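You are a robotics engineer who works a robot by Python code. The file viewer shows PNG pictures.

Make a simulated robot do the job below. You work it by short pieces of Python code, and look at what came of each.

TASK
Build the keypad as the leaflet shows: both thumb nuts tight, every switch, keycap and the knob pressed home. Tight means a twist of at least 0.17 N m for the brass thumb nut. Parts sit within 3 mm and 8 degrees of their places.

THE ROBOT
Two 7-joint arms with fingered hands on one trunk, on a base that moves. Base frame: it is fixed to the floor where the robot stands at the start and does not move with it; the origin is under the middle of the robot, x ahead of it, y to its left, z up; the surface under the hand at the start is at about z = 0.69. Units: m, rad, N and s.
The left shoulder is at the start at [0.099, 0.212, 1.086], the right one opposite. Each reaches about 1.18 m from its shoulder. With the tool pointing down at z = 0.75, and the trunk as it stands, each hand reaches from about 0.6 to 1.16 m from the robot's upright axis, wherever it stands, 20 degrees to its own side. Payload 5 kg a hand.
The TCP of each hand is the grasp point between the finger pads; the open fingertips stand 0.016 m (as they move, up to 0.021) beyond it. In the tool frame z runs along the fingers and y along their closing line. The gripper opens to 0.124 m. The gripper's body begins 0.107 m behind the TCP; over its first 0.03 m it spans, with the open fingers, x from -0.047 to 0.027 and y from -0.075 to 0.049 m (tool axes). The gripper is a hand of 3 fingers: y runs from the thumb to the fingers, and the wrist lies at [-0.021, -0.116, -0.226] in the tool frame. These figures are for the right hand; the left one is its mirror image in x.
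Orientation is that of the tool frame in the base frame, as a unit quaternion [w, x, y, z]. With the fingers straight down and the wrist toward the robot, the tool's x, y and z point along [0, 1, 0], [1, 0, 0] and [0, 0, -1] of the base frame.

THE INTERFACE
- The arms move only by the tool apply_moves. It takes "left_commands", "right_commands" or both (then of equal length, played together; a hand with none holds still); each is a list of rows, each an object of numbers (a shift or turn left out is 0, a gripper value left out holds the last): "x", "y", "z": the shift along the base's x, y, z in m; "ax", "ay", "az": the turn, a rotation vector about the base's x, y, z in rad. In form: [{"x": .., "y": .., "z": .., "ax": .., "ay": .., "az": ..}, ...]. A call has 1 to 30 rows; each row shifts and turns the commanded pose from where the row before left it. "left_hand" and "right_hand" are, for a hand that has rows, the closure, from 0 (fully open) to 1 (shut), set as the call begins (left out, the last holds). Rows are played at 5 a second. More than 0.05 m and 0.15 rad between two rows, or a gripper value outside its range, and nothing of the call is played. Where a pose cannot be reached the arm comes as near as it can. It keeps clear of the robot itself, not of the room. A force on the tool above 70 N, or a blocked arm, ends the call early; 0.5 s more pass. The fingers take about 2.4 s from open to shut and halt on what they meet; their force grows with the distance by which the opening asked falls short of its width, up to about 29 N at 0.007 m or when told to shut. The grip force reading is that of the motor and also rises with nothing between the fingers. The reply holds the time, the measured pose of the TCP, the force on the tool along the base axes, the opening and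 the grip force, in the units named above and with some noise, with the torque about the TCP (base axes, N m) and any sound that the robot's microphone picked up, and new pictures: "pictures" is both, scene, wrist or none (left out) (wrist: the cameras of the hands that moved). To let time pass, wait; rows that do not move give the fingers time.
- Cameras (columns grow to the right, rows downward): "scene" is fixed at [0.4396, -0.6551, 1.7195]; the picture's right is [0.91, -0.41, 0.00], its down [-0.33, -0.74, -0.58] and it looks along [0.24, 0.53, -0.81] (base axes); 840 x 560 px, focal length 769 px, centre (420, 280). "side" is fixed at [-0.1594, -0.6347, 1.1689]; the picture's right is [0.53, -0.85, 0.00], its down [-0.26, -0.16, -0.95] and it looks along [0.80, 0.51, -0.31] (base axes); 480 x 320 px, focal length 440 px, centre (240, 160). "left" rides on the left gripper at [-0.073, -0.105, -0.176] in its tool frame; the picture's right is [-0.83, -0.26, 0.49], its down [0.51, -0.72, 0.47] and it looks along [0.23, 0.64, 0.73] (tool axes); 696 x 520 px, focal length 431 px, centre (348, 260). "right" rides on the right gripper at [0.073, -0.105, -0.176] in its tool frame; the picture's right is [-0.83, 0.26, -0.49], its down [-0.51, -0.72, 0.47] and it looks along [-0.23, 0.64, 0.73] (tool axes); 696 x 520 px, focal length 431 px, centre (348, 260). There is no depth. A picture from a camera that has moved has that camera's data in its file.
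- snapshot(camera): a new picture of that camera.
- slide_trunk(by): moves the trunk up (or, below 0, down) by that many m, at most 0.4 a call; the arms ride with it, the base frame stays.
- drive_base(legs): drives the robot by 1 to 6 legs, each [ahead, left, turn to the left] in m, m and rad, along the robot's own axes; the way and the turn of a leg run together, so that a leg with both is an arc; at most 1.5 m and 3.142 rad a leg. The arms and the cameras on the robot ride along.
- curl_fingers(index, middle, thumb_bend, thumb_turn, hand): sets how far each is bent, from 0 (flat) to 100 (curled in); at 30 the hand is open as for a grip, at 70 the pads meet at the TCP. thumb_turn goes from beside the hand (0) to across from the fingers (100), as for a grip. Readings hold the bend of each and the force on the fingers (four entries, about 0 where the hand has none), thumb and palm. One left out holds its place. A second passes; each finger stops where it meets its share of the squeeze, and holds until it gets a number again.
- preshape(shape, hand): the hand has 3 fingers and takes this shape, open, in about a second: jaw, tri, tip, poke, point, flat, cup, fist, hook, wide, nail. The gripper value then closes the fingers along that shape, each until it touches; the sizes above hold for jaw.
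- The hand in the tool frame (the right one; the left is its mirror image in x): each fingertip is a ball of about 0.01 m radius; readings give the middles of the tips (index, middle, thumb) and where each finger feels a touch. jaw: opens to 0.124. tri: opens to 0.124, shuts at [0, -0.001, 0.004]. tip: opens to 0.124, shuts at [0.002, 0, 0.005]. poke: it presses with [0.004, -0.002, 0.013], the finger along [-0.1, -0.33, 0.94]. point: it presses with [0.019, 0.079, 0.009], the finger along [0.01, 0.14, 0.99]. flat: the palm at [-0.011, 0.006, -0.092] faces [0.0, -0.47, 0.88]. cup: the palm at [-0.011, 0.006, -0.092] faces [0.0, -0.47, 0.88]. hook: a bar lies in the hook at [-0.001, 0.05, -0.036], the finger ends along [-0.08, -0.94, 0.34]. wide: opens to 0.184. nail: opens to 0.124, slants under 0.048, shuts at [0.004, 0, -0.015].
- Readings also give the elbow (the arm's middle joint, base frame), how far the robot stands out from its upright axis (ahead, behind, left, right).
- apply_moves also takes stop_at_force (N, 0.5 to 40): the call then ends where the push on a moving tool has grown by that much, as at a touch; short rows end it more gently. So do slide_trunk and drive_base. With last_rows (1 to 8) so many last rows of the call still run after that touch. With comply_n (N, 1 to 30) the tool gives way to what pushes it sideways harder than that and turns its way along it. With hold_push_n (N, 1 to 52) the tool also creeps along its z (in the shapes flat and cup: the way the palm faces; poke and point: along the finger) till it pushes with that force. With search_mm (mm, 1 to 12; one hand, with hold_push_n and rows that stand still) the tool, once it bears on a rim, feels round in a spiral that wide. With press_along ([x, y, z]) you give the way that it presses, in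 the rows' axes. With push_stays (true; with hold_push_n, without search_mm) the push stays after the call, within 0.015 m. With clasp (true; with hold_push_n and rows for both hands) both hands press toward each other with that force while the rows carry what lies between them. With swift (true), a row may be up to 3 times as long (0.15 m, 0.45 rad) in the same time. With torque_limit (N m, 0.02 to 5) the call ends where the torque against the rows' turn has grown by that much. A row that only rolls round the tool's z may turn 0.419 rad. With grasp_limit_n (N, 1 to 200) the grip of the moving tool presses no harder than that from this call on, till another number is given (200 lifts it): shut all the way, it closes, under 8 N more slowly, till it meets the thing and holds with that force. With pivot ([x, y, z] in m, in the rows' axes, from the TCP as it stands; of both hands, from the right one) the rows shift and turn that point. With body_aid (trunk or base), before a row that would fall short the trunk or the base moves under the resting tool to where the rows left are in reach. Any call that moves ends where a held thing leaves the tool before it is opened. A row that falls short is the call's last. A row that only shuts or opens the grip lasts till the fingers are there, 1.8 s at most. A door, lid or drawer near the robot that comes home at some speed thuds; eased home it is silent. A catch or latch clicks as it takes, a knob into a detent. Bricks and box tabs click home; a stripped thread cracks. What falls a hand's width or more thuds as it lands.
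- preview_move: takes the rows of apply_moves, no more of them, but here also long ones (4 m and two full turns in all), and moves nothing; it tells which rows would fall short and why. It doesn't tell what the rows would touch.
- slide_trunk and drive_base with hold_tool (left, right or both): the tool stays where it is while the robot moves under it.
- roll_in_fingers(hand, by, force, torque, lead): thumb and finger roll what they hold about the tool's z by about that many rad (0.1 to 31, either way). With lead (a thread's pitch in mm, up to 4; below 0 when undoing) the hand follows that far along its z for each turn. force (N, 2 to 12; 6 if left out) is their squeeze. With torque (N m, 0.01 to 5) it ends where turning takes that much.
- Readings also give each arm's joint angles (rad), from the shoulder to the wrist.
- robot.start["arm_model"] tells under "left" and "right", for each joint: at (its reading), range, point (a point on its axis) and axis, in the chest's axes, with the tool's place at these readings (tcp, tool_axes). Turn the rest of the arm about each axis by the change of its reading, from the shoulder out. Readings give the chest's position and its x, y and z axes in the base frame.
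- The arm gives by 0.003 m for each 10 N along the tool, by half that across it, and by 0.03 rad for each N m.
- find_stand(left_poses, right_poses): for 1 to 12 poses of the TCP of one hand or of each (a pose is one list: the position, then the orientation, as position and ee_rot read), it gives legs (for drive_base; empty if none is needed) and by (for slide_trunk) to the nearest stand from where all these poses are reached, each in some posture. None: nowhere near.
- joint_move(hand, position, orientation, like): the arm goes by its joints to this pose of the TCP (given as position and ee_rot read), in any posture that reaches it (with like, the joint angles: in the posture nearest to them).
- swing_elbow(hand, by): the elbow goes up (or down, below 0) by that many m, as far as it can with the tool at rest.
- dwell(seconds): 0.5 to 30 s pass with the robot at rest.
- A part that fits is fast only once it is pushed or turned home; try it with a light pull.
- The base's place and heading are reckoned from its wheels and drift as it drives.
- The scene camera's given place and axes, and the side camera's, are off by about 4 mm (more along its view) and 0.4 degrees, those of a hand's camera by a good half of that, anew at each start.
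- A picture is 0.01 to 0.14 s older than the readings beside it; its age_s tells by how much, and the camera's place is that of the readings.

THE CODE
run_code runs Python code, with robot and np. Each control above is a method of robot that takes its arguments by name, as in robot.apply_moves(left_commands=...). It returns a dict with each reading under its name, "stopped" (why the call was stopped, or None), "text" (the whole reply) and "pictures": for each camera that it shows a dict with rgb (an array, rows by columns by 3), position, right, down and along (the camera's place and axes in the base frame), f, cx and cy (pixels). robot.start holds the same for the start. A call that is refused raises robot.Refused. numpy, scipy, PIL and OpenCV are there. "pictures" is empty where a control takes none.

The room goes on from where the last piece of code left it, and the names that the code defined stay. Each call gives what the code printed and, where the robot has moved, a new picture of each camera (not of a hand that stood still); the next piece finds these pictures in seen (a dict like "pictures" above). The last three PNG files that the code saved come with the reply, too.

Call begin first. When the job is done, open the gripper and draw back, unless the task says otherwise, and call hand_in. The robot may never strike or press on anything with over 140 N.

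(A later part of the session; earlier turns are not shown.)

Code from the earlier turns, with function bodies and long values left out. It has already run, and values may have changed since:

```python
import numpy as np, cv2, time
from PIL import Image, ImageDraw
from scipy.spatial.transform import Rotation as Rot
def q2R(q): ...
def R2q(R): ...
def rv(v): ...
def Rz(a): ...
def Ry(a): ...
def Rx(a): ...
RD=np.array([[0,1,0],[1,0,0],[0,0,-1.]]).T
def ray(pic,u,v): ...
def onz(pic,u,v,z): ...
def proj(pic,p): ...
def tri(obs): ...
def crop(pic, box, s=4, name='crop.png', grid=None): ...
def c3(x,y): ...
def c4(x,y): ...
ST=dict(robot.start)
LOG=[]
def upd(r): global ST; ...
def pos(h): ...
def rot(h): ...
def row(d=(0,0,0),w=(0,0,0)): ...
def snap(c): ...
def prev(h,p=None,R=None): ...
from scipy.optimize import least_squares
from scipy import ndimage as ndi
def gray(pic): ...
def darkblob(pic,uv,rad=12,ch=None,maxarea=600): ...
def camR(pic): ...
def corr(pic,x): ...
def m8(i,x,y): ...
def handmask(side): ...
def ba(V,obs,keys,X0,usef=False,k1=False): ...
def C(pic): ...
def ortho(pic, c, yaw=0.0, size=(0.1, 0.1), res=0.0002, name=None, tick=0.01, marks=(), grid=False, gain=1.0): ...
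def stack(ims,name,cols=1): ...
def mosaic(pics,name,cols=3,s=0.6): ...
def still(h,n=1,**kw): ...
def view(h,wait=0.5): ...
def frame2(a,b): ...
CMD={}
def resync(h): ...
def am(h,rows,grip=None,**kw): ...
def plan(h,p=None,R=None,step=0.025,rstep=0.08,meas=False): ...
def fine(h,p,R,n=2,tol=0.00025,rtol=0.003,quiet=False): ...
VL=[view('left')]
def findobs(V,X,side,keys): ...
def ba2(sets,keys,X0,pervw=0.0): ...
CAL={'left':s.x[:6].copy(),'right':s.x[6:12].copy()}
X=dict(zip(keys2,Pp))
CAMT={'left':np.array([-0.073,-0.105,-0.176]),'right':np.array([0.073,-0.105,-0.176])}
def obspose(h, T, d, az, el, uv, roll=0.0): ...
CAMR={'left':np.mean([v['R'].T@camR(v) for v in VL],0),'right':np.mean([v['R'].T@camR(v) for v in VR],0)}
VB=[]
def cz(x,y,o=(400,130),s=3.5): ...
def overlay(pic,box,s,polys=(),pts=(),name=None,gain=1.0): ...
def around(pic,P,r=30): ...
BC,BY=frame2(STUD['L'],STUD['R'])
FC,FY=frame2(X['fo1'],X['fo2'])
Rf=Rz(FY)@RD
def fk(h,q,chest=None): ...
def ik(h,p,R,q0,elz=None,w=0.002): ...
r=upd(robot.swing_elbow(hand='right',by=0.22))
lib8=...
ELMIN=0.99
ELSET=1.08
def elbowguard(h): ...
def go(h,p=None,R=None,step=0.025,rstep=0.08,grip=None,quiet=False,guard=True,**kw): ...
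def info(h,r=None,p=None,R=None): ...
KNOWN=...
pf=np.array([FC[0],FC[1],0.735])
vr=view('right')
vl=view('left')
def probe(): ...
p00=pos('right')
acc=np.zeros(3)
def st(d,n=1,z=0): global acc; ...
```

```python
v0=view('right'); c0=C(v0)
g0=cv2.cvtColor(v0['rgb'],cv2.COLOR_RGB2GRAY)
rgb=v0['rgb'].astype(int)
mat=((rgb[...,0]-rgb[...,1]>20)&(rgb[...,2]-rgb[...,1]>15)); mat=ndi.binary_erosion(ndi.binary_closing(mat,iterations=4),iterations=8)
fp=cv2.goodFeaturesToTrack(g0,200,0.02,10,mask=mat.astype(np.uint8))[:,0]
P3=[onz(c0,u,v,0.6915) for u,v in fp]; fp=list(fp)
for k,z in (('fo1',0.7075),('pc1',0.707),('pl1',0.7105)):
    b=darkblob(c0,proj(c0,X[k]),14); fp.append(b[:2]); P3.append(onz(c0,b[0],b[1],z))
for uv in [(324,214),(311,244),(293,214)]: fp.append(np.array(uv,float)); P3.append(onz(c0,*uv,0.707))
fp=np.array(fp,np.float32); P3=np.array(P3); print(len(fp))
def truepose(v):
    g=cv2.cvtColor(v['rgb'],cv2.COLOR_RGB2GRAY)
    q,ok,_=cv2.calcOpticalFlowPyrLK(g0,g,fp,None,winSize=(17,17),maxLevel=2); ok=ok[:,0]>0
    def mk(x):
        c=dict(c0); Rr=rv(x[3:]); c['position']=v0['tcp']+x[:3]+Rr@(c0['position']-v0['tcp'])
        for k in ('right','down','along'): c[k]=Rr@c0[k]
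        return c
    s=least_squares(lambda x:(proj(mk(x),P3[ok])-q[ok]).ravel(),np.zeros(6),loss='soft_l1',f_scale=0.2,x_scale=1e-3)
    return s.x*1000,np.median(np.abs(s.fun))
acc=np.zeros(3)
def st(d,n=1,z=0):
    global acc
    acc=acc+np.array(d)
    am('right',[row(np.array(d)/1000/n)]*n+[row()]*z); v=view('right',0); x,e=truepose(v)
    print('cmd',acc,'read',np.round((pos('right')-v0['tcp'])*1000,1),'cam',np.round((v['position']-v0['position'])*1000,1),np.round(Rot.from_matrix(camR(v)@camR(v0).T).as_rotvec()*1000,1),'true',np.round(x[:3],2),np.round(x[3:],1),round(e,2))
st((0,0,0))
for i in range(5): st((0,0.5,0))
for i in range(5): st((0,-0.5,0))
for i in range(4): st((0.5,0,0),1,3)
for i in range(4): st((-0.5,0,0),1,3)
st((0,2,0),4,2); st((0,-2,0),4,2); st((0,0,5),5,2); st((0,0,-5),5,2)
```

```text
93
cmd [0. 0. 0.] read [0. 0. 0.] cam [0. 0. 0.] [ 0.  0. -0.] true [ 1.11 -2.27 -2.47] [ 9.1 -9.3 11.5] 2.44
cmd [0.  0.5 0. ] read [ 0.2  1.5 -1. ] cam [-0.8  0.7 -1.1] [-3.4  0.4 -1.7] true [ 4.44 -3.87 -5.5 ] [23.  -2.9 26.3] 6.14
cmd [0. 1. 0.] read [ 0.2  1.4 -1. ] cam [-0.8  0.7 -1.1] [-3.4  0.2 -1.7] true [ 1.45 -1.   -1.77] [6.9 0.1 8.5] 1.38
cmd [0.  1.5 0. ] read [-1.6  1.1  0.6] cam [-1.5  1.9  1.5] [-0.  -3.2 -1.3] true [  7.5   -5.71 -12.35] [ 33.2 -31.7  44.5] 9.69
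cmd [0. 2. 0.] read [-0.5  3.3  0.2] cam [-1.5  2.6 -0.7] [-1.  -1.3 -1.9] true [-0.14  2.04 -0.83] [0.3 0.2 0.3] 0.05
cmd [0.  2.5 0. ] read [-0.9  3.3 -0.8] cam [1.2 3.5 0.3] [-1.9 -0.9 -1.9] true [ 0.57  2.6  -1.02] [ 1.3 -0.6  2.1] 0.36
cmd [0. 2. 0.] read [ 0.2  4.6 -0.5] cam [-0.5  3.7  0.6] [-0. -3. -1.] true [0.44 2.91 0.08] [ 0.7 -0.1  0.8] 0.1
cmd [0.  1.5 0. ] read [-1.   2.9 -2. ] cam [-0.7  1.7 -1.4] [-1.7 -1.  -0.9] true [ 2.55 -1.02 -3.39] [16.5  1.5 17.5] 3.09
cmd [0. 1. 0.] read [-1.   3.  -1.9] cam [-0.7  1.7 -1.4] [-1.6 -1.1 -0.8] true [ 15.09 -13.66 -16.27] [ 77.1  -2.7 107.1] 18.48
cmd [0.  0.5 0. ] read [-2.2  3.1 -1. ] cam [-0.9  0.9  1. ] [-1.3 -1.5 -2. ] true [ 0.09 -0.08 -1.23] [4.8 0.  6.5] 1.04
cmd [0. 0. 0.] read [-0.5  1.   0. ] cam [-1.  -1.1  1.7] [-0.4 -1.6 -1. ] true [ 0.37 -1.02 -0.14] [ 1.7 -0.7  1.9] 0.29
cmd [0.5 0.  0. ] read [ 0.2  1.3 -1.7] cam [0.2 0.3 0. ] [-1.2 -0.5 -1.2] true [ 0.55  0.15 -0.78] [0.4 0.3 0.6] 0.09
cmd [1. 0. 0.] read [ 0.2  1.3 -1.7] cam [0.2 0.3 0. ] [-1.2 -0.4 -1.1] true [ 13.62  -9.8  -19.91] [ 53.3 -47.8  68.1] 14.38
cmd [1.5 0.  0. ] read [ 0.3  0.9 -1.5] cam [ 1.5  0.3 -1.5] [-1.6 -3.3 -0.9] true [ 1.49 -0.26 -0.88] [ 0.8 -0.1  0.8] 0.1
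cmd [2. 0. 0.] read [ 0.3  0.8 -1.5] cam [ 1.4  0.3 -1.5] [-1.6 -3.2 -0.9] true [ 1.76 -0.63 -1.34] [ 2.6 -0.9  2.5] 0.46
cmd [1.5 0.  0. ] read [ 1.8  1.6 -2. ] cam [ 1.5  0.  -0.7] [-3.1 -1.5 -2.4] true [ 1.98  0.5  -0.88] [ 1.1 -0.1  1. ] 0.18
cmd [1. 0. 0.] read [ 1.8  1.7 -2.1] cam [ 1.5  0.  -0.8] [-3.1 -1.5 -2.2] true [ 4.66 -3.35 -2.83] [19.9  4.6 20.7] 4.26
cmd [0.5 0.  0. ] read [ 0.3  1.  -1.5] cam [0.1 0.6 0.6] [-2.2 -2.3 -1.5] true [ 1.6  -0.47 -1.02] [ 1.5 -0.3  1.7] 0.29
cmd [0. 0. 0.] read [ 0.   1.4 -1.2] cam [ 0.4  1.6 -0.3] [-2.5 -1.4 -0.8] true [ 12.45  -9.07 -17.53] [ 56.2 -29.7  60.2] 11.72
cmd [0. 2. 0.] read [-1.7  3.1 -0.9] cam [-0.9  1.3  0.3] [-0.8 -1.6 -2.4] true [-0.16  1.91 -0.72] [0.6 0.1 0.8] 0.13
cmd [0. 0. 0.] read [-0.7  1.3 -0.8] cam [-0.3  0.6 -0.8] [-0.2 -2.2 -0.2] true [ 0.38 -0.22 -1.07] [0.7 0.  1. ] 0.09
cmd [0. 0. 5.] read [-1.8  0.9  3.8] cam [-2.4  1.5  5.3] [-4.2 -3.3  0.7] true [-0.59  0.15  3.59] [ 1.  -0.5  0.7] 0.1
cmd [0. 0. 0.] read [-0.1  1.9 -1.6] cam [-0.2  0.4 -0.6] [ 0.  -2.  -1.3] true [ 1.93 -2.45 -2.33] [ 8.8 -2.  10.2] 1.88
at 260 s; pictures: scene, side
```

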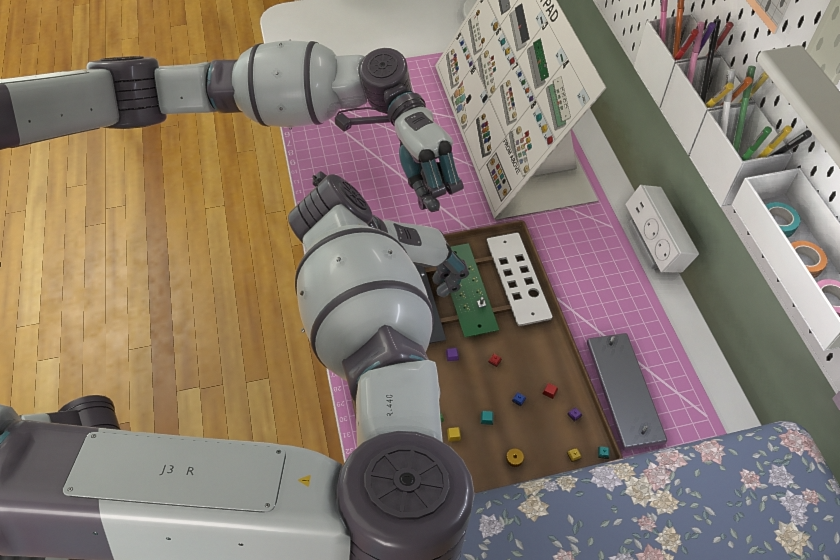

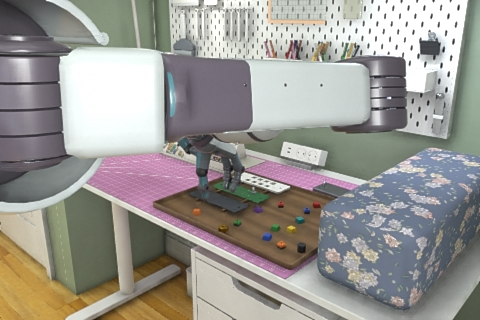

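```python
lib9=r'''
VAR={'left':[1e-6,1e-5],'right':[1e-6,1e-5]}; LASTRD={}
def resync(h):
    CMD[h]=(pos(h),rot(h)); VAR[h]=[0.0007**2,0.002**2]; LASTRD[h]=pos(h)
def kupd(h,dist=0.,ang=0.):
    p,R=CMD[h]; VAR[h][0]+=(0.00012 if dist>0 else 0)**2+(0.006*dist+0.001*ang)**2; VAR[h][1]+=(0.0003 if dist+ang>0 else 0)**2+(0.03*dist+0.006*ang)**2
    e=pos(h)-p; w=Rot.from_matrix(rot(h)@R.T).as_rotvec()
    if np.linalg.norm(e)>0.0045 or np.linalg.norm(w)>0.025:
        print('  (resync',h,np.round(e*1000,1),np.round(w,3),')'); resync(h); return
    if np.linalg.norm(pos(h)-LASTRD.get(h,0))>0.0003:
        k=VAR[h][0]/(VAR[h][0]+0.0007**2); p=p+k*e; VAR[h][0]*=1-k
        k=VAR[h][1]/(VAR[h][1]+0.002**2); R=rv(k*w)@R; VAR[h][1]*=1-k
    LASTRD[h]=pos(h); CMD[h]=(p,R)
def am(h,rows,grip=None,**kw):
    a={h+'_commands':rows}
    if grip is not None: a[h+'_hand']=float(grip)
    r=upd(robot.apply_moves(**a,**kw))
    if r['stopped'] or any(k in kw for k in ('hold_push_n','comply_n','search_mm','pivot')): resync(h)
    else:
        p,R=CMD[h]; D=0;A=0
        for w in rows:
            d=np.array([w['x'],w['y'],w['z']]); o=np.array([w['ax'],w['ay'],w['az']])
            p=p+d; R=rv(o)@R; D+=np.linalg.norm(d); A+=np.linalg.norm(o)
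        CMD[h]=(p,R); kupd(h,D,A)
    return r
def plan(h,p=None,R=None,step=0.025,rstep=0.08,meas=False):
    p0,R0=CMD[h]
    if np.linalg.norm(p0-pos(h))>0.006 or np.linalg.norm(Rot.from_matrix(R0@rot(h).T).as_rotvec())>0.04:
        print('resync',h,p0-pos(h)); resync(h); p0,R0=CMD[h]
    d=np.zeros(3) if p is None else np.asarray(p,float)-p0
    w=np.zeros(3) if R is None else Rot.from_matrix(R@R0.T).as_rotvec()
    n=int(max(1,np.ceil(np.linalg.norm(d)/step),np.ceil(np.linalg.norm(w)/rstep)))
    return [row(d/n,w/n) for i in range(n)]
def est(h): return CMD[h][0].copy()
def estR(h): return CMD[h][1].copy()
def rel(h,d=(0,0,0),w=(0,0,0),step=0.005,rstep=0.05,z=0,quiet=False,**kw):
    d=np.array(d,float); w=np.array(w,float)
    n=int(max(1,np.ceil(np.linalg.norm(d)/step-1e-9),np.ceil(np.linalg.norm(w)/rstep-1e-9)))
    rows=[row(d/n,w/n)]*n+[row()]*z
    for i in range(0,len(rows),30):
        r=am(h,rows[i:i+30],**kw)
        if r['stopped']: break
    if not quiet or r['stopped']: info(h,r)
    return r
def view(h,wait=0.5):
    if wait: upd(robot.dwell(seconds=wait))
    pic=dict(snap(h)); pic['tcp']=pos(h); pic['R']=rot(h); pic['hand']=h; pic['tips']=np.array(ST[h+'_fingertips'])
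    pic['ep']=est(h); pic['eR']=estR(h)
    return pic
def CE(pic):
    # camera placed by the filtered tool pose and the calibrated mount
    q=dict(pic); h=pic['hand']; Rc=pic['eR']@CAMR[h]
    q['position']=pic['ep']+pic['eR']@CAMT[h]; q['right'],q['down'],q['along']=Rc[:,0],Rc[:,1],Rc[:,2]
    return corr(q,CAL[h])
def fing(h): print('  tips',ST[h+'_fingertips'],'forces',ST[h+'_finger forces'],'gap',ST[h+'_finger_gap'],'gf',ST[h+'_grasp_force'])
'''
open('lib9.py','w').write(lib9); exec(lib9)
for h in CAMR:
    U,_,Vt=np.linalg.svd(CAMR[h]); CAMR[h]=U@Vt
CAMT={'left':np.array([-0.073,-0.1055,-0.1755]),'right':np.array([0.073,-0.1055,-0.1755])}
rd=np.array([l['right_position'] for l in LOG[-23:]]); print(rd.mean(0))
resync('left'); resync('right'); CMD['right']=(rd.mean(0)-np.array([0.35,0.75,0.2])/1000,rot('right')); VAR['right'][0]=0.0003**2
go('right',np.array([FC[0],FC[1],0.725]),Rf,step=0.005)
r=go('right',np.array([FC[0],FC[1],0.7115]),Rf,step=0.002,stop_at_force=2.5)
fing('right')
vl=view('left'); crop(vl,(420,250,696,480),4,'a.png')
```

```text
[ 0.7168 -0.0173  0.7356]
R t=261.1 p=[ 0.7165 -0.019   0.723 ] F=[0.5, 0.3, 0.0] T=[0.01, -0.05, -0.02] gap=0.0620 gf=0.1 elz=1.04 ep=[-0.7, -1.6, -2.0] eR=[-0.001, 0.002, -0.003]
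R t=263.3 p=[ 0.7157 -0.0172  0.7123] F=[-0.1, 0.7, -0.2] T=[0.01, 0.04, 0.01] gap=0.0625 gf=0.0 elz=1.04 ep=[-1.5, 0.2, 0.8] eR=[-0.0, -0.003, 0.0] STOPPED: stopped in row 7 (right hand): the force on the tool changed by as much as was asked; the commanded pose now lies on the row's line, as far along as the tool got |right_touch: [None, None, [0.0049, -0.0474, 0.0168]] |stopped in row 7 (right hand): the force on the tool changed by as much as was asked; the commanded pose now lies on the row's line, as far along as the tool got
  tips [[0.0115, 0.0404, 0.0048], [-0.0121, 0.0422, 0.0037], [0.0003, -0.0416, 0.0036]] forces [0.1, 0.0, 0.0, 0.0, 0.3, 0.1] gap 0.0625 gf 0.0
at 264 s; pictures: scene, right, side, a.png
```

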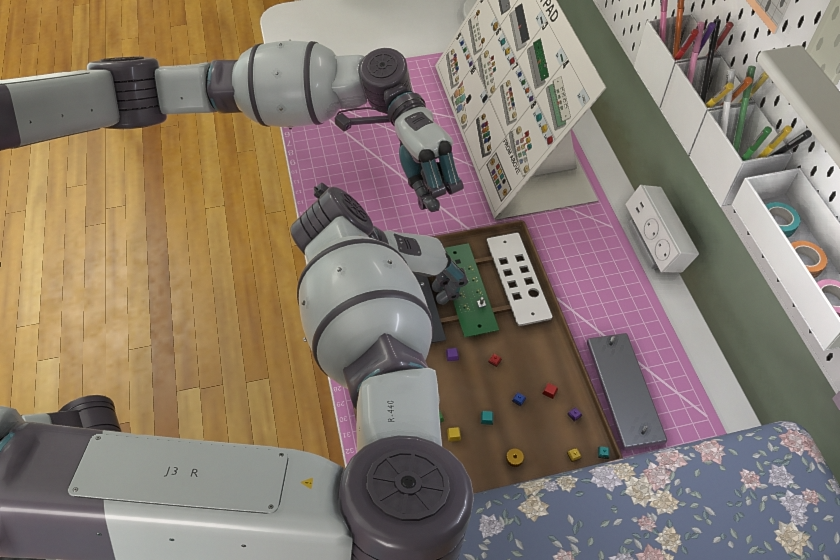

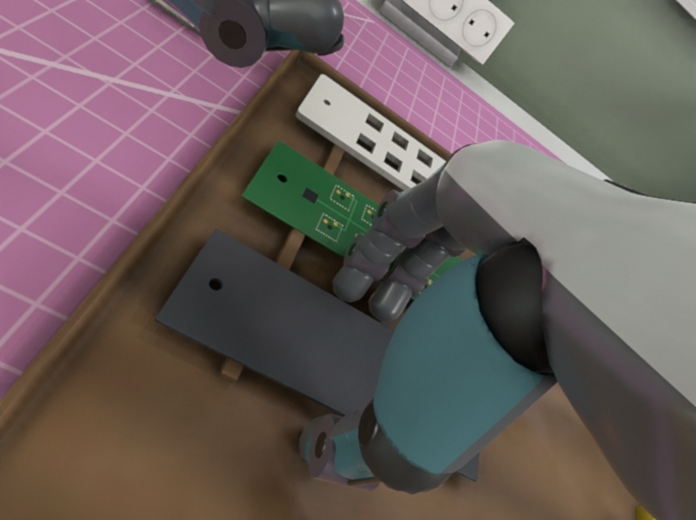

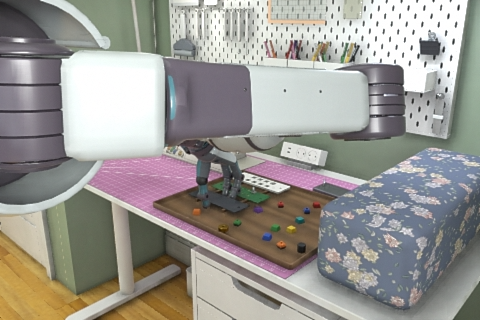

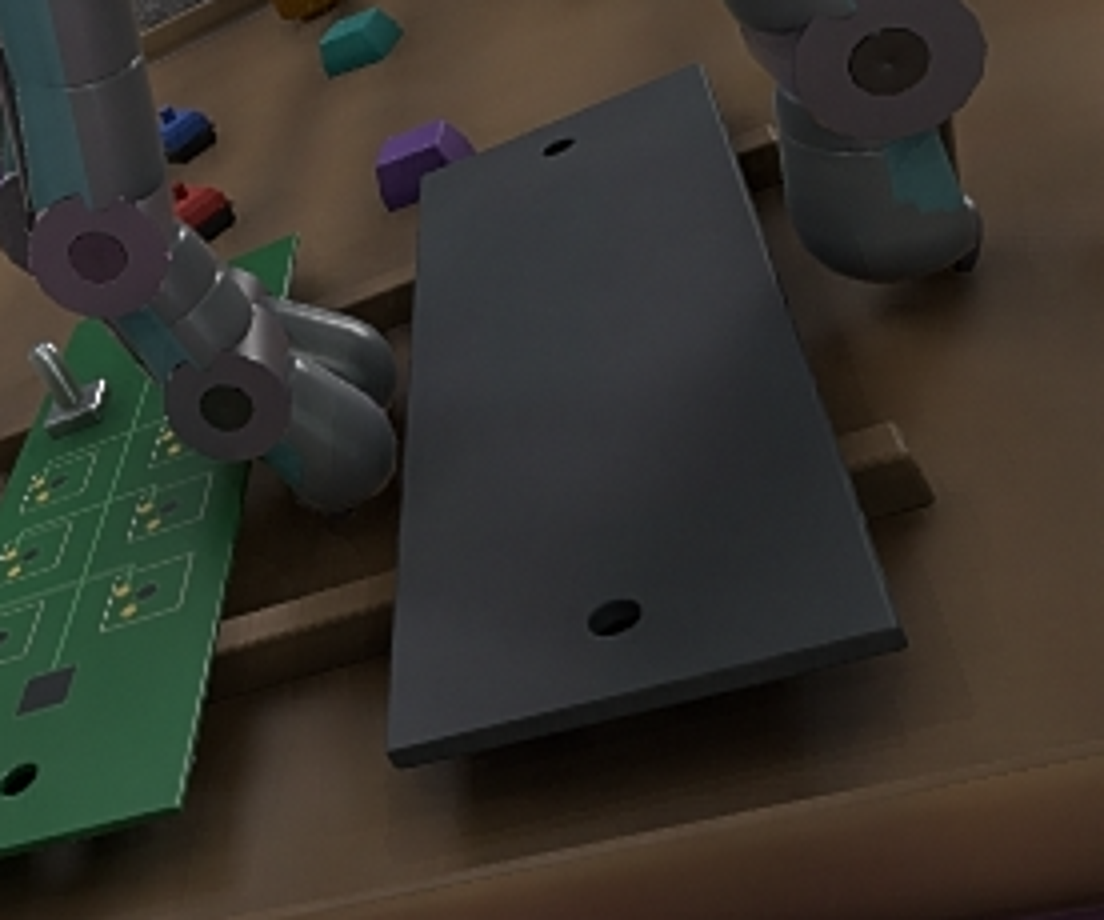

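```python
lib10=r'''
def am(h,rows,grip=None,**kw):
    a={h+'_commands':rows}
    if grip is not None: a[h+'_hand']=float(grip)
    r=upd(robot.apply_moves(**a,**kw))
    D=np.array([[w['x'],w['y'],w['z']] for w in rows]); O=np.array([[w['ax'],w['ay'],w['az']] for w in rows])
    if any(k in kw for k in ('hold_push_n','comply_n','search_mm','pivot')): resync(h)
    elif r['stopped']:
        if "row's line" in r['stopped'] and np.abs(O).sum()<0.02 and np.linalg.norm(D[0])>0:
            u=D[0]/np.linalg.norm(D[0]); p,R=CMD[h]; CMD[h]=(p+u*((pos(h)-p)@u),R); VAR[h][0]+=0.0003**2; LASTRD[h]=pos(h)
            if np.linalg.norm(CMD[h][0]-pos(h))>0.004: resync(h)
        else: resync(h)
    else:
        p,R=CMD[h]
        for o in O: R=rv(o)@R
        CMD[h]=(p+D.sum(0),R); kupd(h,np.linalg.norm(D,axis=1).sum(),np.linalg.norm(O,axis=1).sum())
    return r
def info(h,r=None,p=None,R=None):
    s='%s t=%.1f p=%s est=%s F=%s T=%s gap=%.4f gf=%.1f elz=%.2f'%(h[0].upper(),ST['time_s'],pos(h),est(h),ST[h+'_wrist_force'],ST[h+'_ft_torque'],ST[h+'_finger_gap'],ST[h+'_grasp_force'],ST[h+'_elbow'][2])
    if R is not None: s+=' eR=%s'%np.round(Rot.from_matrix(rot(h)@R.T).as_rotvec(),3).tolist()
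    if r is not None and r.get('stopped'): s+=' STOPPED: '+str(r['stopped']).replace("; the commanded pose now lies on the row's line, as far along as the tool got",'')
    if r is not None:
        for k in r:
            if k not in KNOWN and k!=r.get('stopped'): s+=' |%s: %s'%(k,r[k])
    print(s)
'''
open('lib10.py','w').write(lib10); exec(lib10)
CMD['right']=(np.array([FC[0],FC[1],0.7122]),Rf)
r=still('right',6,grip=1.0,grasp_limit_n=6); info('right',r); fing('right')
v1=view('left')
r=rel('right',(0,0,0.015),step=0.003); fing('right')
v2=view('left')
stack([crop(v,(420,230,696,480),3,None) for v in (v1,v2)],'a.png',2)
```

```text
R t=265.4 p=[ 0.7157 -0.0173  0.7127] est=[ 0.7164 -0.0173  0.7125] F=[0.7, -0.8, 1.6] T=[0.02, 0.05, -0.04] gap=0.0518 gf=5.9 elz=1.04 |left_mean force: [-0.05, 0.06, -0.02] |right_mean force: [-0.2, 0.02, 1.05] |right_touch: [[0.0125, 0.0273, 0.0048], [-0.0121, 0.0267, 0.0047], [0.0009, -0.0307, 0.006]]
  tips [[0.0131, 0.035, 0.005], [-0.012, 0.0344, 0.0039], [-0.0001, -0.0366, 0.0043]] forces [3.0, 3.0, 0.0, 0.0, 6.5, 0.1] gap 0.0518 gf 5.9
R t=267.4 p=[ 0.7187 -0.0162  0.73  ] est=[ 0.7172 -0.0169  0.7284] F=[-0.4, 0.4, -0.2] T=[-0.02, -0.02, 0.01] gap=0.0516 gf=6.4 elz=1.05 |right_touch: [[0.0121, 0.0274, 0.0045], [-0.0125, 0.0261, 0.0059], [-0.0001, -0.029, 0.0055]]
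  tips [[0.0119, 0.0353, 0.0045], [-0.012, 0.0344, 0.0039], [-0.0001, -0.0366, 0.0043]] forces [3.0, 3.1, 0.0, 0.1, 5.8, 0.0] gap 0.0516 gf 6.4
at 268 s; pictures: scene, right, side, a.png
```

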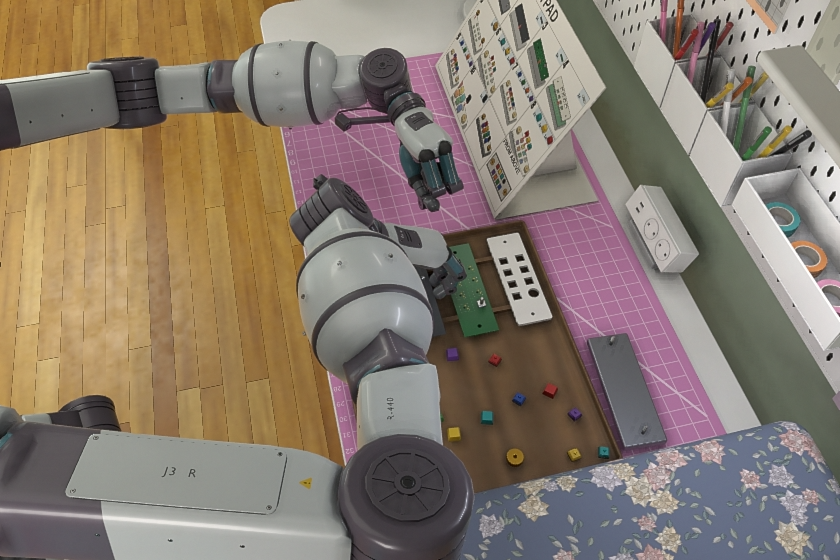

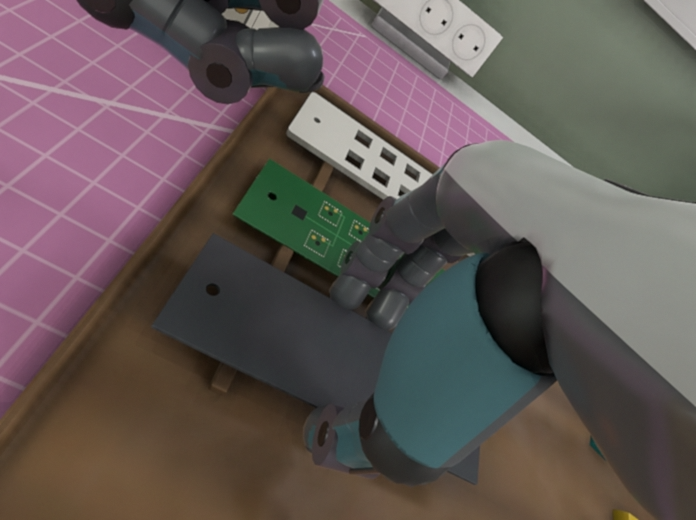

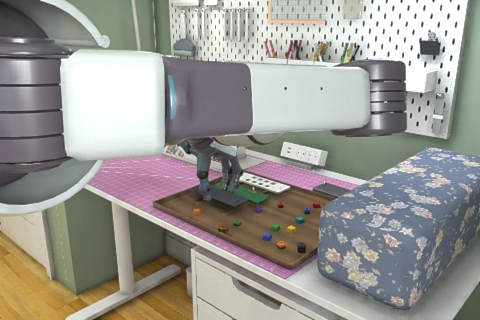

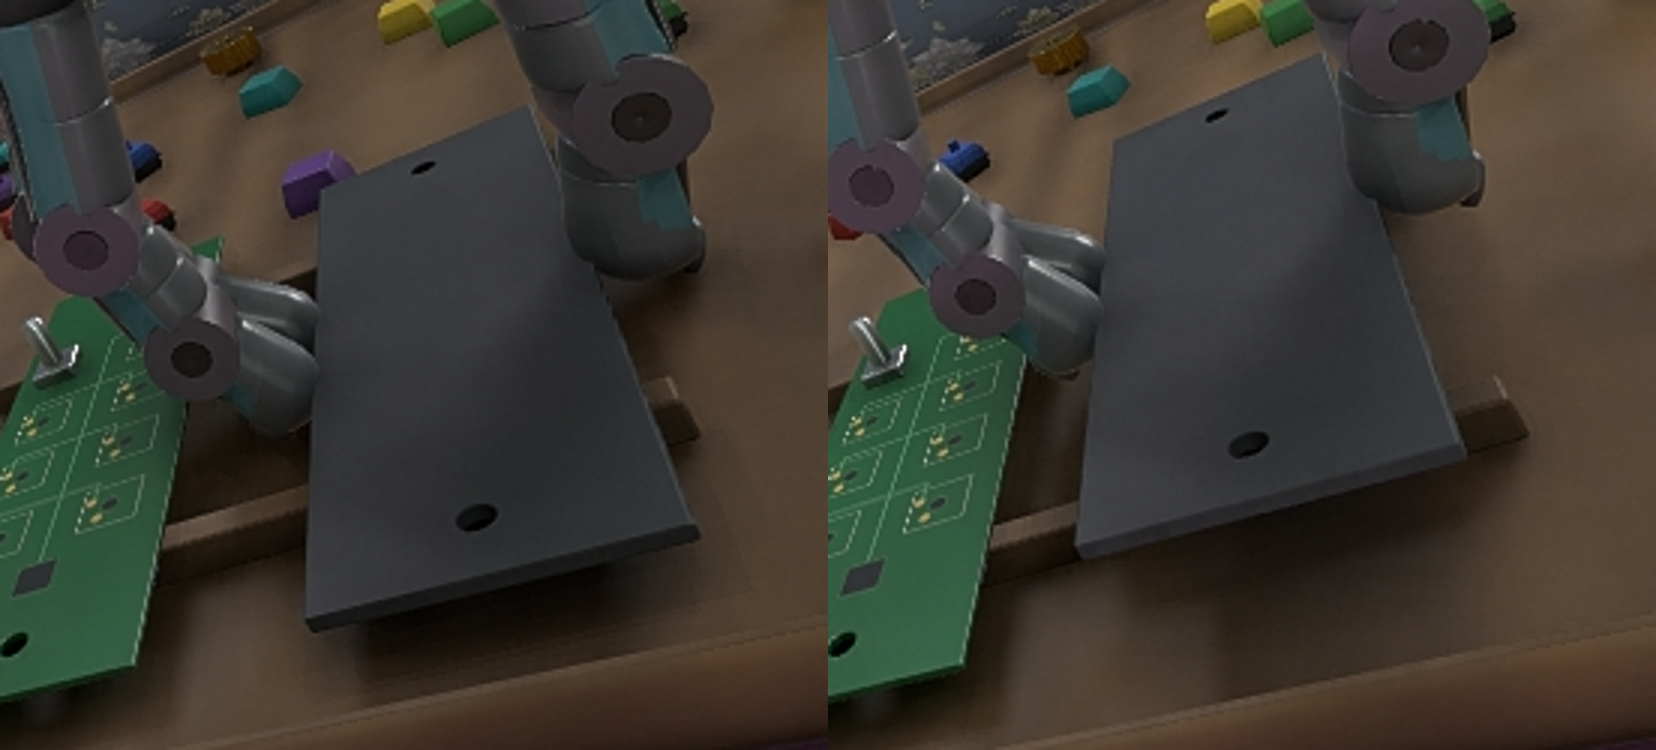

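```python
lib11=r'''
def seg(a,b,n=None,ds=0.002,m=0.12):
    a=np.array(a,float); b=np.array(b,float); L=np.linalg.norm(b-a)
    n=n or max(3,int(L/ds)); mm=min(m,0.003/L); t=np.linspace(mm,1-mm,n)[:,None]
    return np.hstack([a+(b-a)*t,np.tile((b-a)/L,(n,1))])
def circ(c,r,n=16,a0=0,a1=2*np.pi):
    t=a0+(a1-a0)*(np.arange(n)+.5)/n
    return np.stack([c[0]+r*np.cos(t),c[1]+r*np.sin(t),c[2]+0*t,-np.sin(t),np.cos(t),0*t],1)
def rectsides(hx,hy,c=(0,0)):
    P=[(hx,-hy),(hx,hy),(-hx,hy),(-hx,-hy)]; N=[(1,0),(0,1),(-1,0),(0,-1)]
    return [(np.array(P[i])+c,np.array(P[(i+1)%4])+c,np.array(N[i])) for i in range(4)]
def boxsil(cam,hx,hy,zt,zb,both=False,ds=0.002):
    out=[]
    for a,b,n in rectsides(hx,hy):
        face=(cam[:2]-a)@n>0
        if face: out.append(seg([*a,zb],[*b,zb],ds=ds))
        if both or not face: out.append(seg([*a,zt],[*b,zt],ds=ds))
    return out
def edgesearch(img,uv,nrm,k,minc=3.0):
    s=np.arange(-k-1,k+1.01,0.25); tan=np.stack([-nrm[:,1],nrm[:,0]],1); prof=0
    for o in (-1,0,1):
        Q=(uv[:,None,:]+s[None,:,None]*nrm[:,None,:]+o*tan[:,None,:]).astype(np.float32)
        prof=prof+cv2.remap(img,Q[...,0],Q[...,1],cv2.INTER_LINEAR,borderMode=cv2.BORDER_REPLICATE)/3
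    g=np.linalg.norm(ndi.gaussian_filter1d(prof,2.2,axis=1,order=1),axis=2)*4
    pk=np.zeros_like(g,bool); pk[:,1:-1]=(g[:,1:-1]>=g[:,:-2])&(g[:,1:-1]>=g[:,2:]); pk&=np.abs(s)[None]<=k
    sc=np.sqrt(g)*np.exp(-0.5*(s/(k*0.9))**2)[None]*pk
    j=np.clip(sc.argmax(1),1,len(s)-2); i=np.arange(len(uv)); a,b,c=g[i,j-1],g[i,j],g[i,j+1]
    off=s[j]+0.25*np.clip(0.5*(a-c)/np.minimum(a-2*b+c,-1e-9),-1,1)
    return off,(b>minc)&(sc[i,j]>0),b
def fit(cams,model,p,R,sig=(0.003,)*3+(0.03,)*3,ks=(6,4,3,2,1.5),masks=None,minc=3.0,verbose=True):
    p0=np.array(p,float); R0=R.copy(); x=np.zeros(6); sig=np.array(sig,float)
    imgs=[np.asarray(c['rgb']).astype(np.float32) for c in cams]
    def pose(x): return p0+x[:3], rv(x[3:])@R0
    for k in ks:
        p,R=pose(x); data=[]
        for ci,c in enumerate(cams):
            M=model(R.T@(c['position']-p),ci) ; M=np.vstack(M)
            Pw=M[:,:3]@R.T+p; uv=proj(c,Pw); t=proj(c,Pw+1e-4*M[:,3:6]@R.T)-uv; t/=np.linalg.norm(t,axis=1)[:,None]+1e-12
            n=np.stack([-t[:,1],t[:,0]],1); H,W=imgs[ci].shape[:2]
            ok=(uv[:,0]>3)&(uv[:,0]<W-4)&(uv[:,1]>3)&(uv[:,1]<H-4)
            if masks is not None and masks[ci] is not None:
                iu=np.clip(np.round(uv).astype(int),0,[W-1,H-1]); ok&=~masks[ci][iu[:,1],iu[:,0]]
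            if ok.sum()==0: data.append((c,M[ok],uv[ok],n[ok],0)); continue
            M,uv,n=M[ok],uv[ok],n[ok]; off,good,g=edgesearch(imgs[ci],uv,n,k,minc)
            data.append((c,M[good],(uv+off[:,None]*n)[good],n[good],len(M)))
        def res(x):
            p,R=pose(x)
            return np.concatenate([((proj(c,M[:,:3]@R.T+p)-q)*n).sum(1) for c,M,q,n,_ in data])
        sc=max(0.3,k*0.2)
        for it in range(8):
            r0=res(x); J=np.stack([(res(x+np.eye(6)[i]*1e-5)-r0)/1e-5 for i in range(6)],1)
            w=1/(1+(r0/sc)**2)/0.8**2
            A=J.T@(J*w[:,None])+np.diag(1/sig**2); x=x-np.linalg.solve(A,J.T@(w*r0)+x/sig**2)
    r0=res(x); p,R=pose(x)
    out=dict(p=p,R=R,x=x,inl=int((np.abs(r0)<0.7).sum()),n=sum(d[4] for d in data),med=float(np.median(np.abs(r0))),sd=np.sqrt(np.diag(np.linalg.inv(A))),data=data)
    if verbose: print('  fit p',p,'ypr',np.round(ypr(R),2),'dx',np.round(x*1000,1),'inl %d/%d med %.2f'%(out['inl'],out['n'],out['med']),'sd',np.round(out['sd']*1000,2))
    return out
def ypr(R): return Rot.from_matrix(R).as_euler('ZYX',degrees=True)
def drawfit(c,model,p,R,box=None,s=4,ci=0,extra=(),gain=1.0,pad=14):
    M=np.vstack(model(R.T@(c['position']-p),ci)); uv=proj(c,M[:,:3]@R.T+p)
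    if box is None:
        lo=np.maximum(uv.min(0)-pad,0).astype(int); hi=np.minimum(uv.max(0)+pad,[696,520]).astype(int); box=(lo[0],lo[1],hi[0],hi[1])
    a=np.clip(np.asarray(c['rgb']).astype(float)*gain,0,255).astype(np.uint8)
    im=crop(a,box,s,None); d=ImageDraw.Draw(im)
    for U,col in [(uv,(255,255,0))]+[(np.atleast_2d(proj(c,e)),(0,255,255)) for e in extra]:
        for u,v in U:
            u=(u+.5-box[0])*s-.5; v=(v+.5-box[1])*s-.5; d.rectangle([u-.6,v-.6,u+.6,v+.6],fill=col)
    return im
def sheet(th,rh=0.003):
    def m(cam,ci=0): return boxsil(cam,0.028,0.088,0,-th)+[circ((0,0.074,0),rh,20),circ((0,-0.074,0),rh,20)]
    return m
def polymask(poly):
    m=np.zeros((520,696),np.uint8); cv2.fillPoly(m,[np.array(poly,np.int32)],1); return m>0
MTRI=polymask([(696,190),(600,170),(500,130),(450,140),(385,190),(335,260),(322,305),(372,335),(365,395),(300,410),(295,470),(420,495),(450,470),(560,390),(640,520),(696,520)])
MFIST=polymask([(0,190),(100,170),(190,130),(250,138),(330,222),(385,250),(410,320),(370,385),(330,402),(160,375),(65,520),(0,520)])
def toolcam(pic):
    # the camera in the tool frame
    q=dict(pic); q['ep']=np.zeros(3); q['eR']=np.eye(3); return CE(q)
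'''
open('lib11.py','w').write(lib11); exec(lib11)
r=rel('right',(0,0,0.04),step=0.008)
vr=view('right'); vl=view('left')
FO=sheet(0.002)
pin=est('right')+[0,0,-0.005]
f=fit([CE(vr)],FO,pin,Rz(FY),masks=[MTRI])
f2=fit([CE(vl)],FO,pin,Rz(FY),masks=[MFIST],minc=2)
print('in tool',estR('right').T@(f['p']-est('right')))
stack([drawfit(CE(vr),FO,f['p'],f['R'],s=3),drawfit(CE(vl),FO,f2['p'],f2['R'],s=4)],'a.png',2)
```

```text
R t=269.1 p=[ 0.718  -0.0187  0.7679] est=[ 0.7175 -0.0175  0.7682] F=[0.4, -0.5, 0.1] T=[0.0, 0.0, -0.01] gap=0.0515 gf=6.2 elz=1.07 |right_touch: [[0.0122, 0.0271, 0.0045], [-0.0125, 0.0265, 0.0046], [0.001, -0.0291, 0.0065]]
  fit p [ 0.7162 -0.0171  0.7631] ypr [-10.26  -0.45  -0.48] dx [-1.3  0.4 -0.1 -9.7 -6.2  5.3] inl 132/136 med 0.07 sd [0.26 0.07 0.41 9.26 8.05 3.28]
  fit p [ 0.7157 -0.024   0.7596] ypr [-10.06  -0.75  -0.74] dx [ -1.8  -6.5  -3.6 -15.  -10.6   8.7] inl 172/272 med 0.30 sd [0.11 0.86 0.24 2.05 5.57 1.54]
in tool [ 0.0001 -0.0014  0.0051]
at 270 s; pictures: scene, right, side
```

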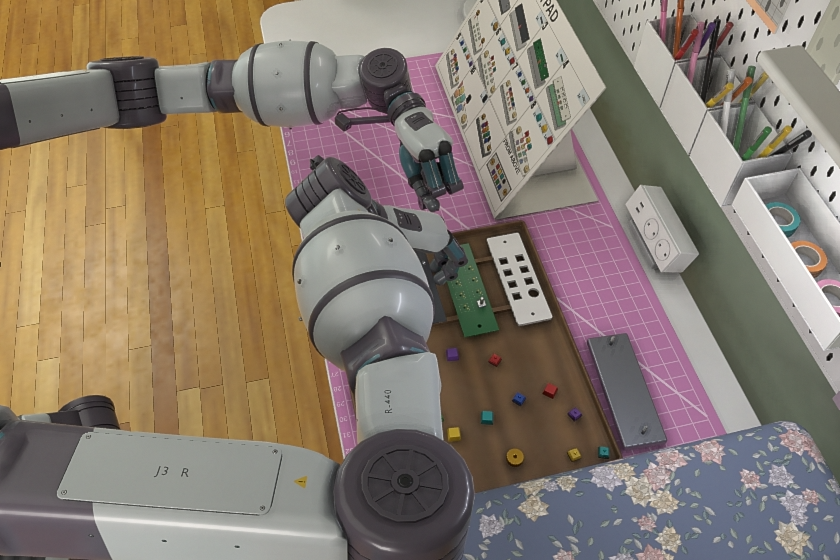

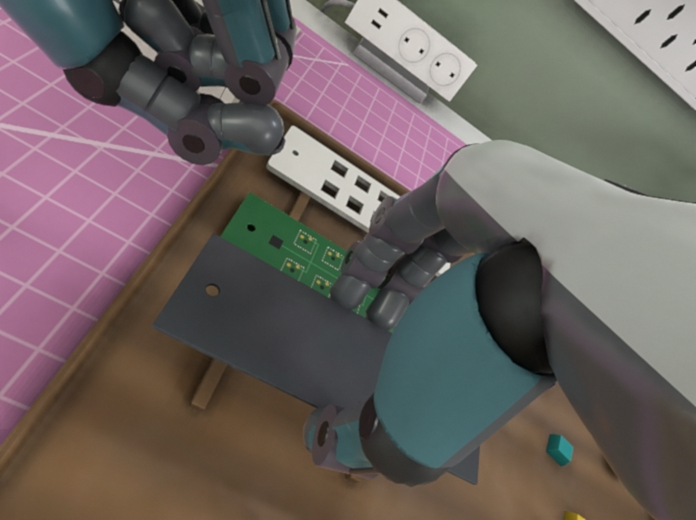

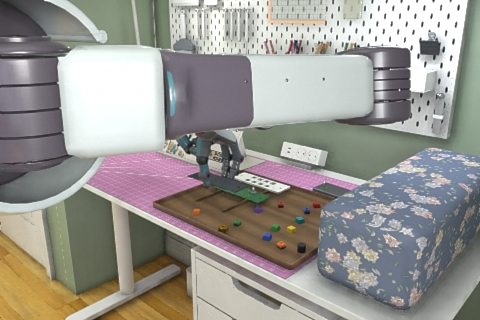

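View /workdir/runs/start0/a.png

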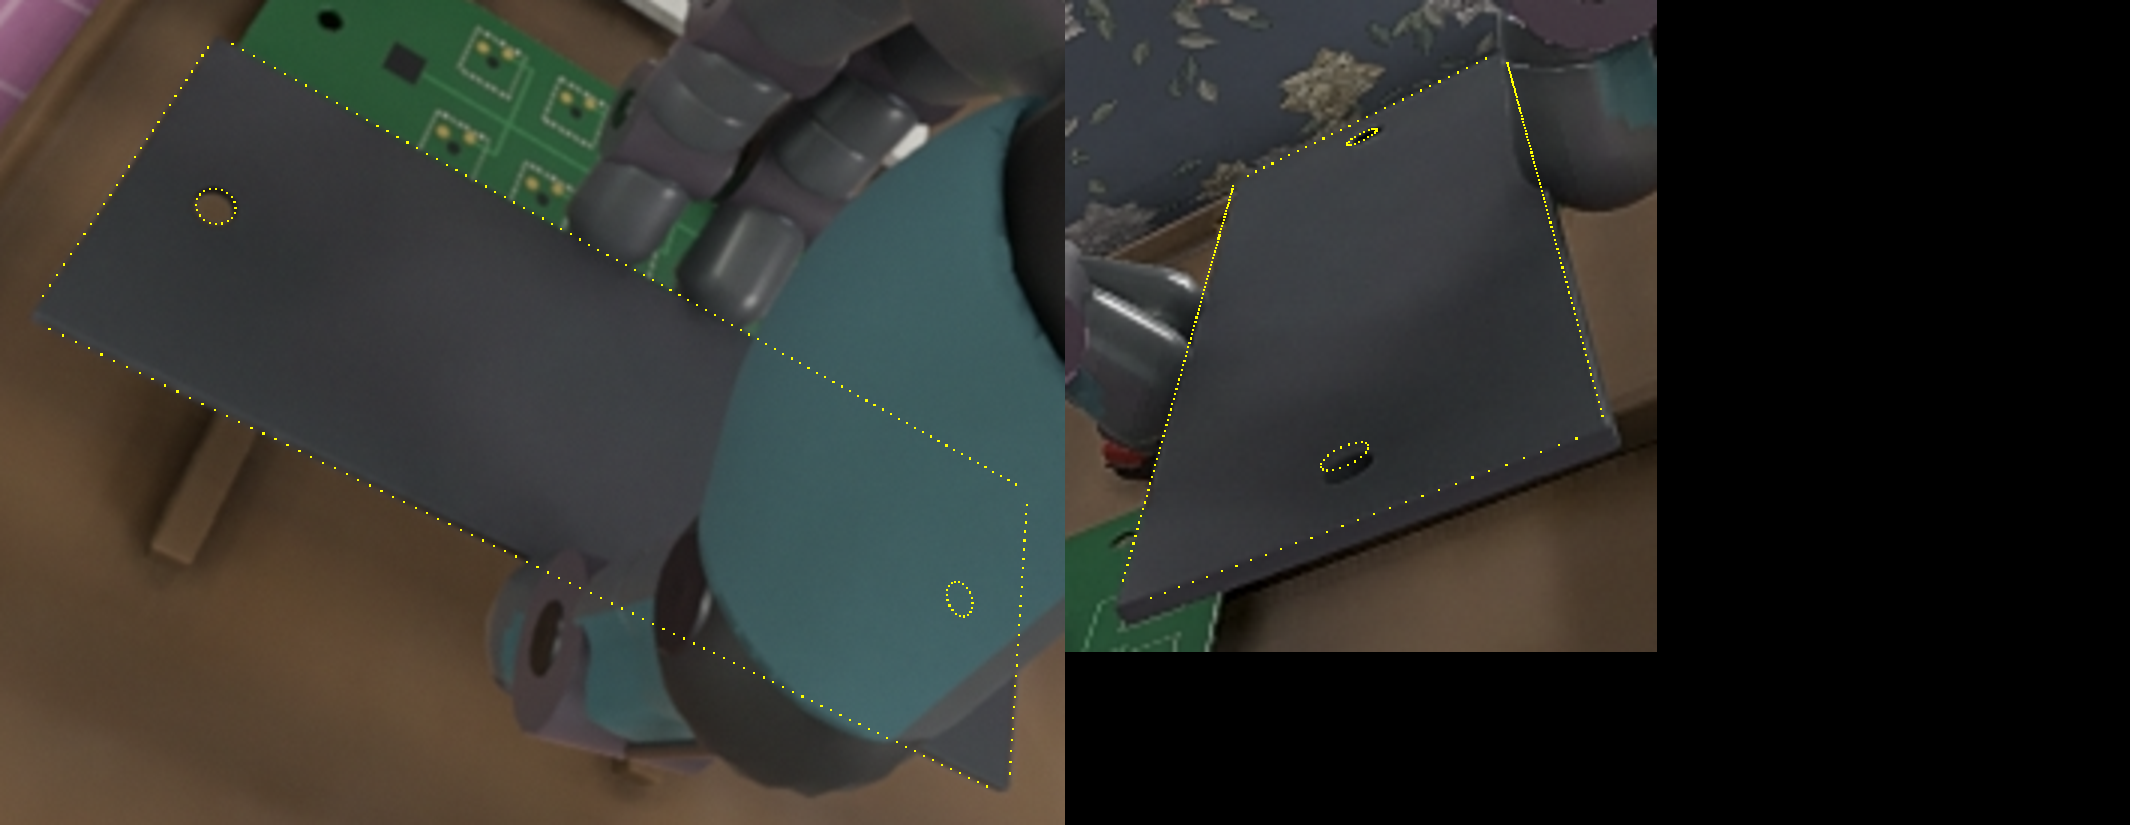

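```python
def stack(ims,name,cols=1):
    w=max(i.width for i in ims); h=max(i.height for i in ims)
    M=Image.new('RGB',(w*cols,h*((len(ims)+cols-1)//cols)))
    for i,im in enumerate(ims): M.paste(im,((i%cols)*w,(i//cols)*h))
    k=min(1,1900/max(M.size))
    if k<1: M=M.resize((int(M.width*k),int(M.height*k)),Image.LANCZOS)
    M.save(name)
def cylsil(cam,c,r,z0,z1,n=8):
    d=cam[:2]-np.array(c[:2]); d/=np.linalg.norm(d); t=np.array([-d[1],d[0]])*r
    return [seg([*(c[:2]+s*t),z0],[*(c[:2]+s*t),z1],n=n) for s in (1,-1)]
def basem(cam,ci=0):
    out=[]
    for a,b,n in rectsides(0.03,0.09):
        if (cam[:2]-a)@n<0: out.append(seg([*(a-n*0.0005),-0.0004],[*(b-n*0.0005),-0.0004],ds=0.003))
    for y in (0.074,-0.074):
        c=np.array([0,y,0]); out+=cylsil(cam,c,0.002,0.001,0.018,10)
        a=np.arctan2(cam[1]-y,cam[0]); out.append(circ(c,0.002,6,a-1.3,a+1.3))
    return out
ims=[]
for v in VB+[VL[4]]:
    f_=fit([C(v)],basem,BC,Rz(BY),sig=(0.002,0.002,0.001,0.003,0.003,0.02),masks=[MFIST],ks=(4,3,2,1.5)); ims.append(drawfit(C(v),basem,f_['p'],f_['R'],s=2.5))
stack(ims,'a.png',2)
HELD=(estR('right').T@(f['p']-est('right')), estR('right').T@f['R'])
def toolfor(pobj,Robj,held=None):
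    held=held or HELD; R=Robj@held[1].T; return np.asarray(pobj)-R@held[0],R
p,R=toolfor([BC[0],BC[1],0.765],Rz(BY)); print(p,ypr(R@RD.T))
go('right',p,R,step=0.015,rstep=0.04)
po,Ro=obspose('left',BC+[0,0,0.015],0.29,np.radians(-62),np.radians(28),(560,330),roll=0)
go('left',np.array([0.88,-0.05,0.84]),Ro)
```

```text
fit p [ 0.9367 -0.2918  0.7072] ypr [-14.54  -0.07   0.12] dx [ 1.  -1.  -0.6  1.8 -1.7 11.4] inl 98/132 med 0.09 sd [0.36 0.48 0.42 2.37 2.4  2.78]
  fit p [ 0.9364 -0.2908  0.7081] ypr [-14.56  -0.03   0.04] dx [ 0.7 -0.   0.3  0.6 -0.7 11.1] inl 92/105 med 0.09 sd [1.14 0.17 0.69 2.4  2.87 4.09]
  fit p [ 0.935  -0.2898  0.709 ] ypr [-14.63  -0.03   0.03] dx [-0.7  0.9  1.2  0.5 -0.6  9.9] inl 105/148 med 0.09 sd [0.21 0.15 0.12 2.13 2.74 3.76]
  fit p [ 0.9371 -0.2924  0.7089] ypr [-14.85   0.02  -0.08] dx [ 1.5 -1.7  1.1 -1.2  0.7  6.1] inl 116/132 med 0.06 sd [0.3  0.26 0.45 2.67 2.82 2.59]
[ 0.9369 -0.2913  0.7701] [-15.4875   0.3582   0.5611]
R t=276.3 p=[ 0.9358 -0.2914  0.7701] est=[ 0.9363 -0.2913  0.7704] F=[0.2, -0.6, -0.6] T=[0.0, 0.01, 0.01] gap=0.0514 gf=5.4 elz=1.07 eR=[-0.004, -0.003, -0.001] |right_touch: [[0.0119, 0.0274, 0.0062], [-0.0118, 0.0262, 0.0046], [0.0001, -0.0286, 0.0062]]
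yaw,pitch [-56.6086 -41.2667] cam [ 0.8154 -0.0647  0.8589] tcp [ 0.9837 -0.1873  0.7966] wrist [0.8712 0.0215 0.89  ]
L t=278.2 p=[ 0.8802 -0.0511  0.8384] est=[ 0.8802 -0.0509  0.8387] F=[0.6, 0.5, 0.0] T=[0.02, -0.02, 0.01] gap=0.0000 gf=0.2 elz=0.93 eR=[0.004, -0.002, -0.003] |right_touch: [[0.0111, 0.0278, 0.0053], [-0.0124, 0.0273, 0.0044], [0.0001, -0.0292, 0.0073]]
at 278 s; pictures: scene, right, left, side, a.png
```

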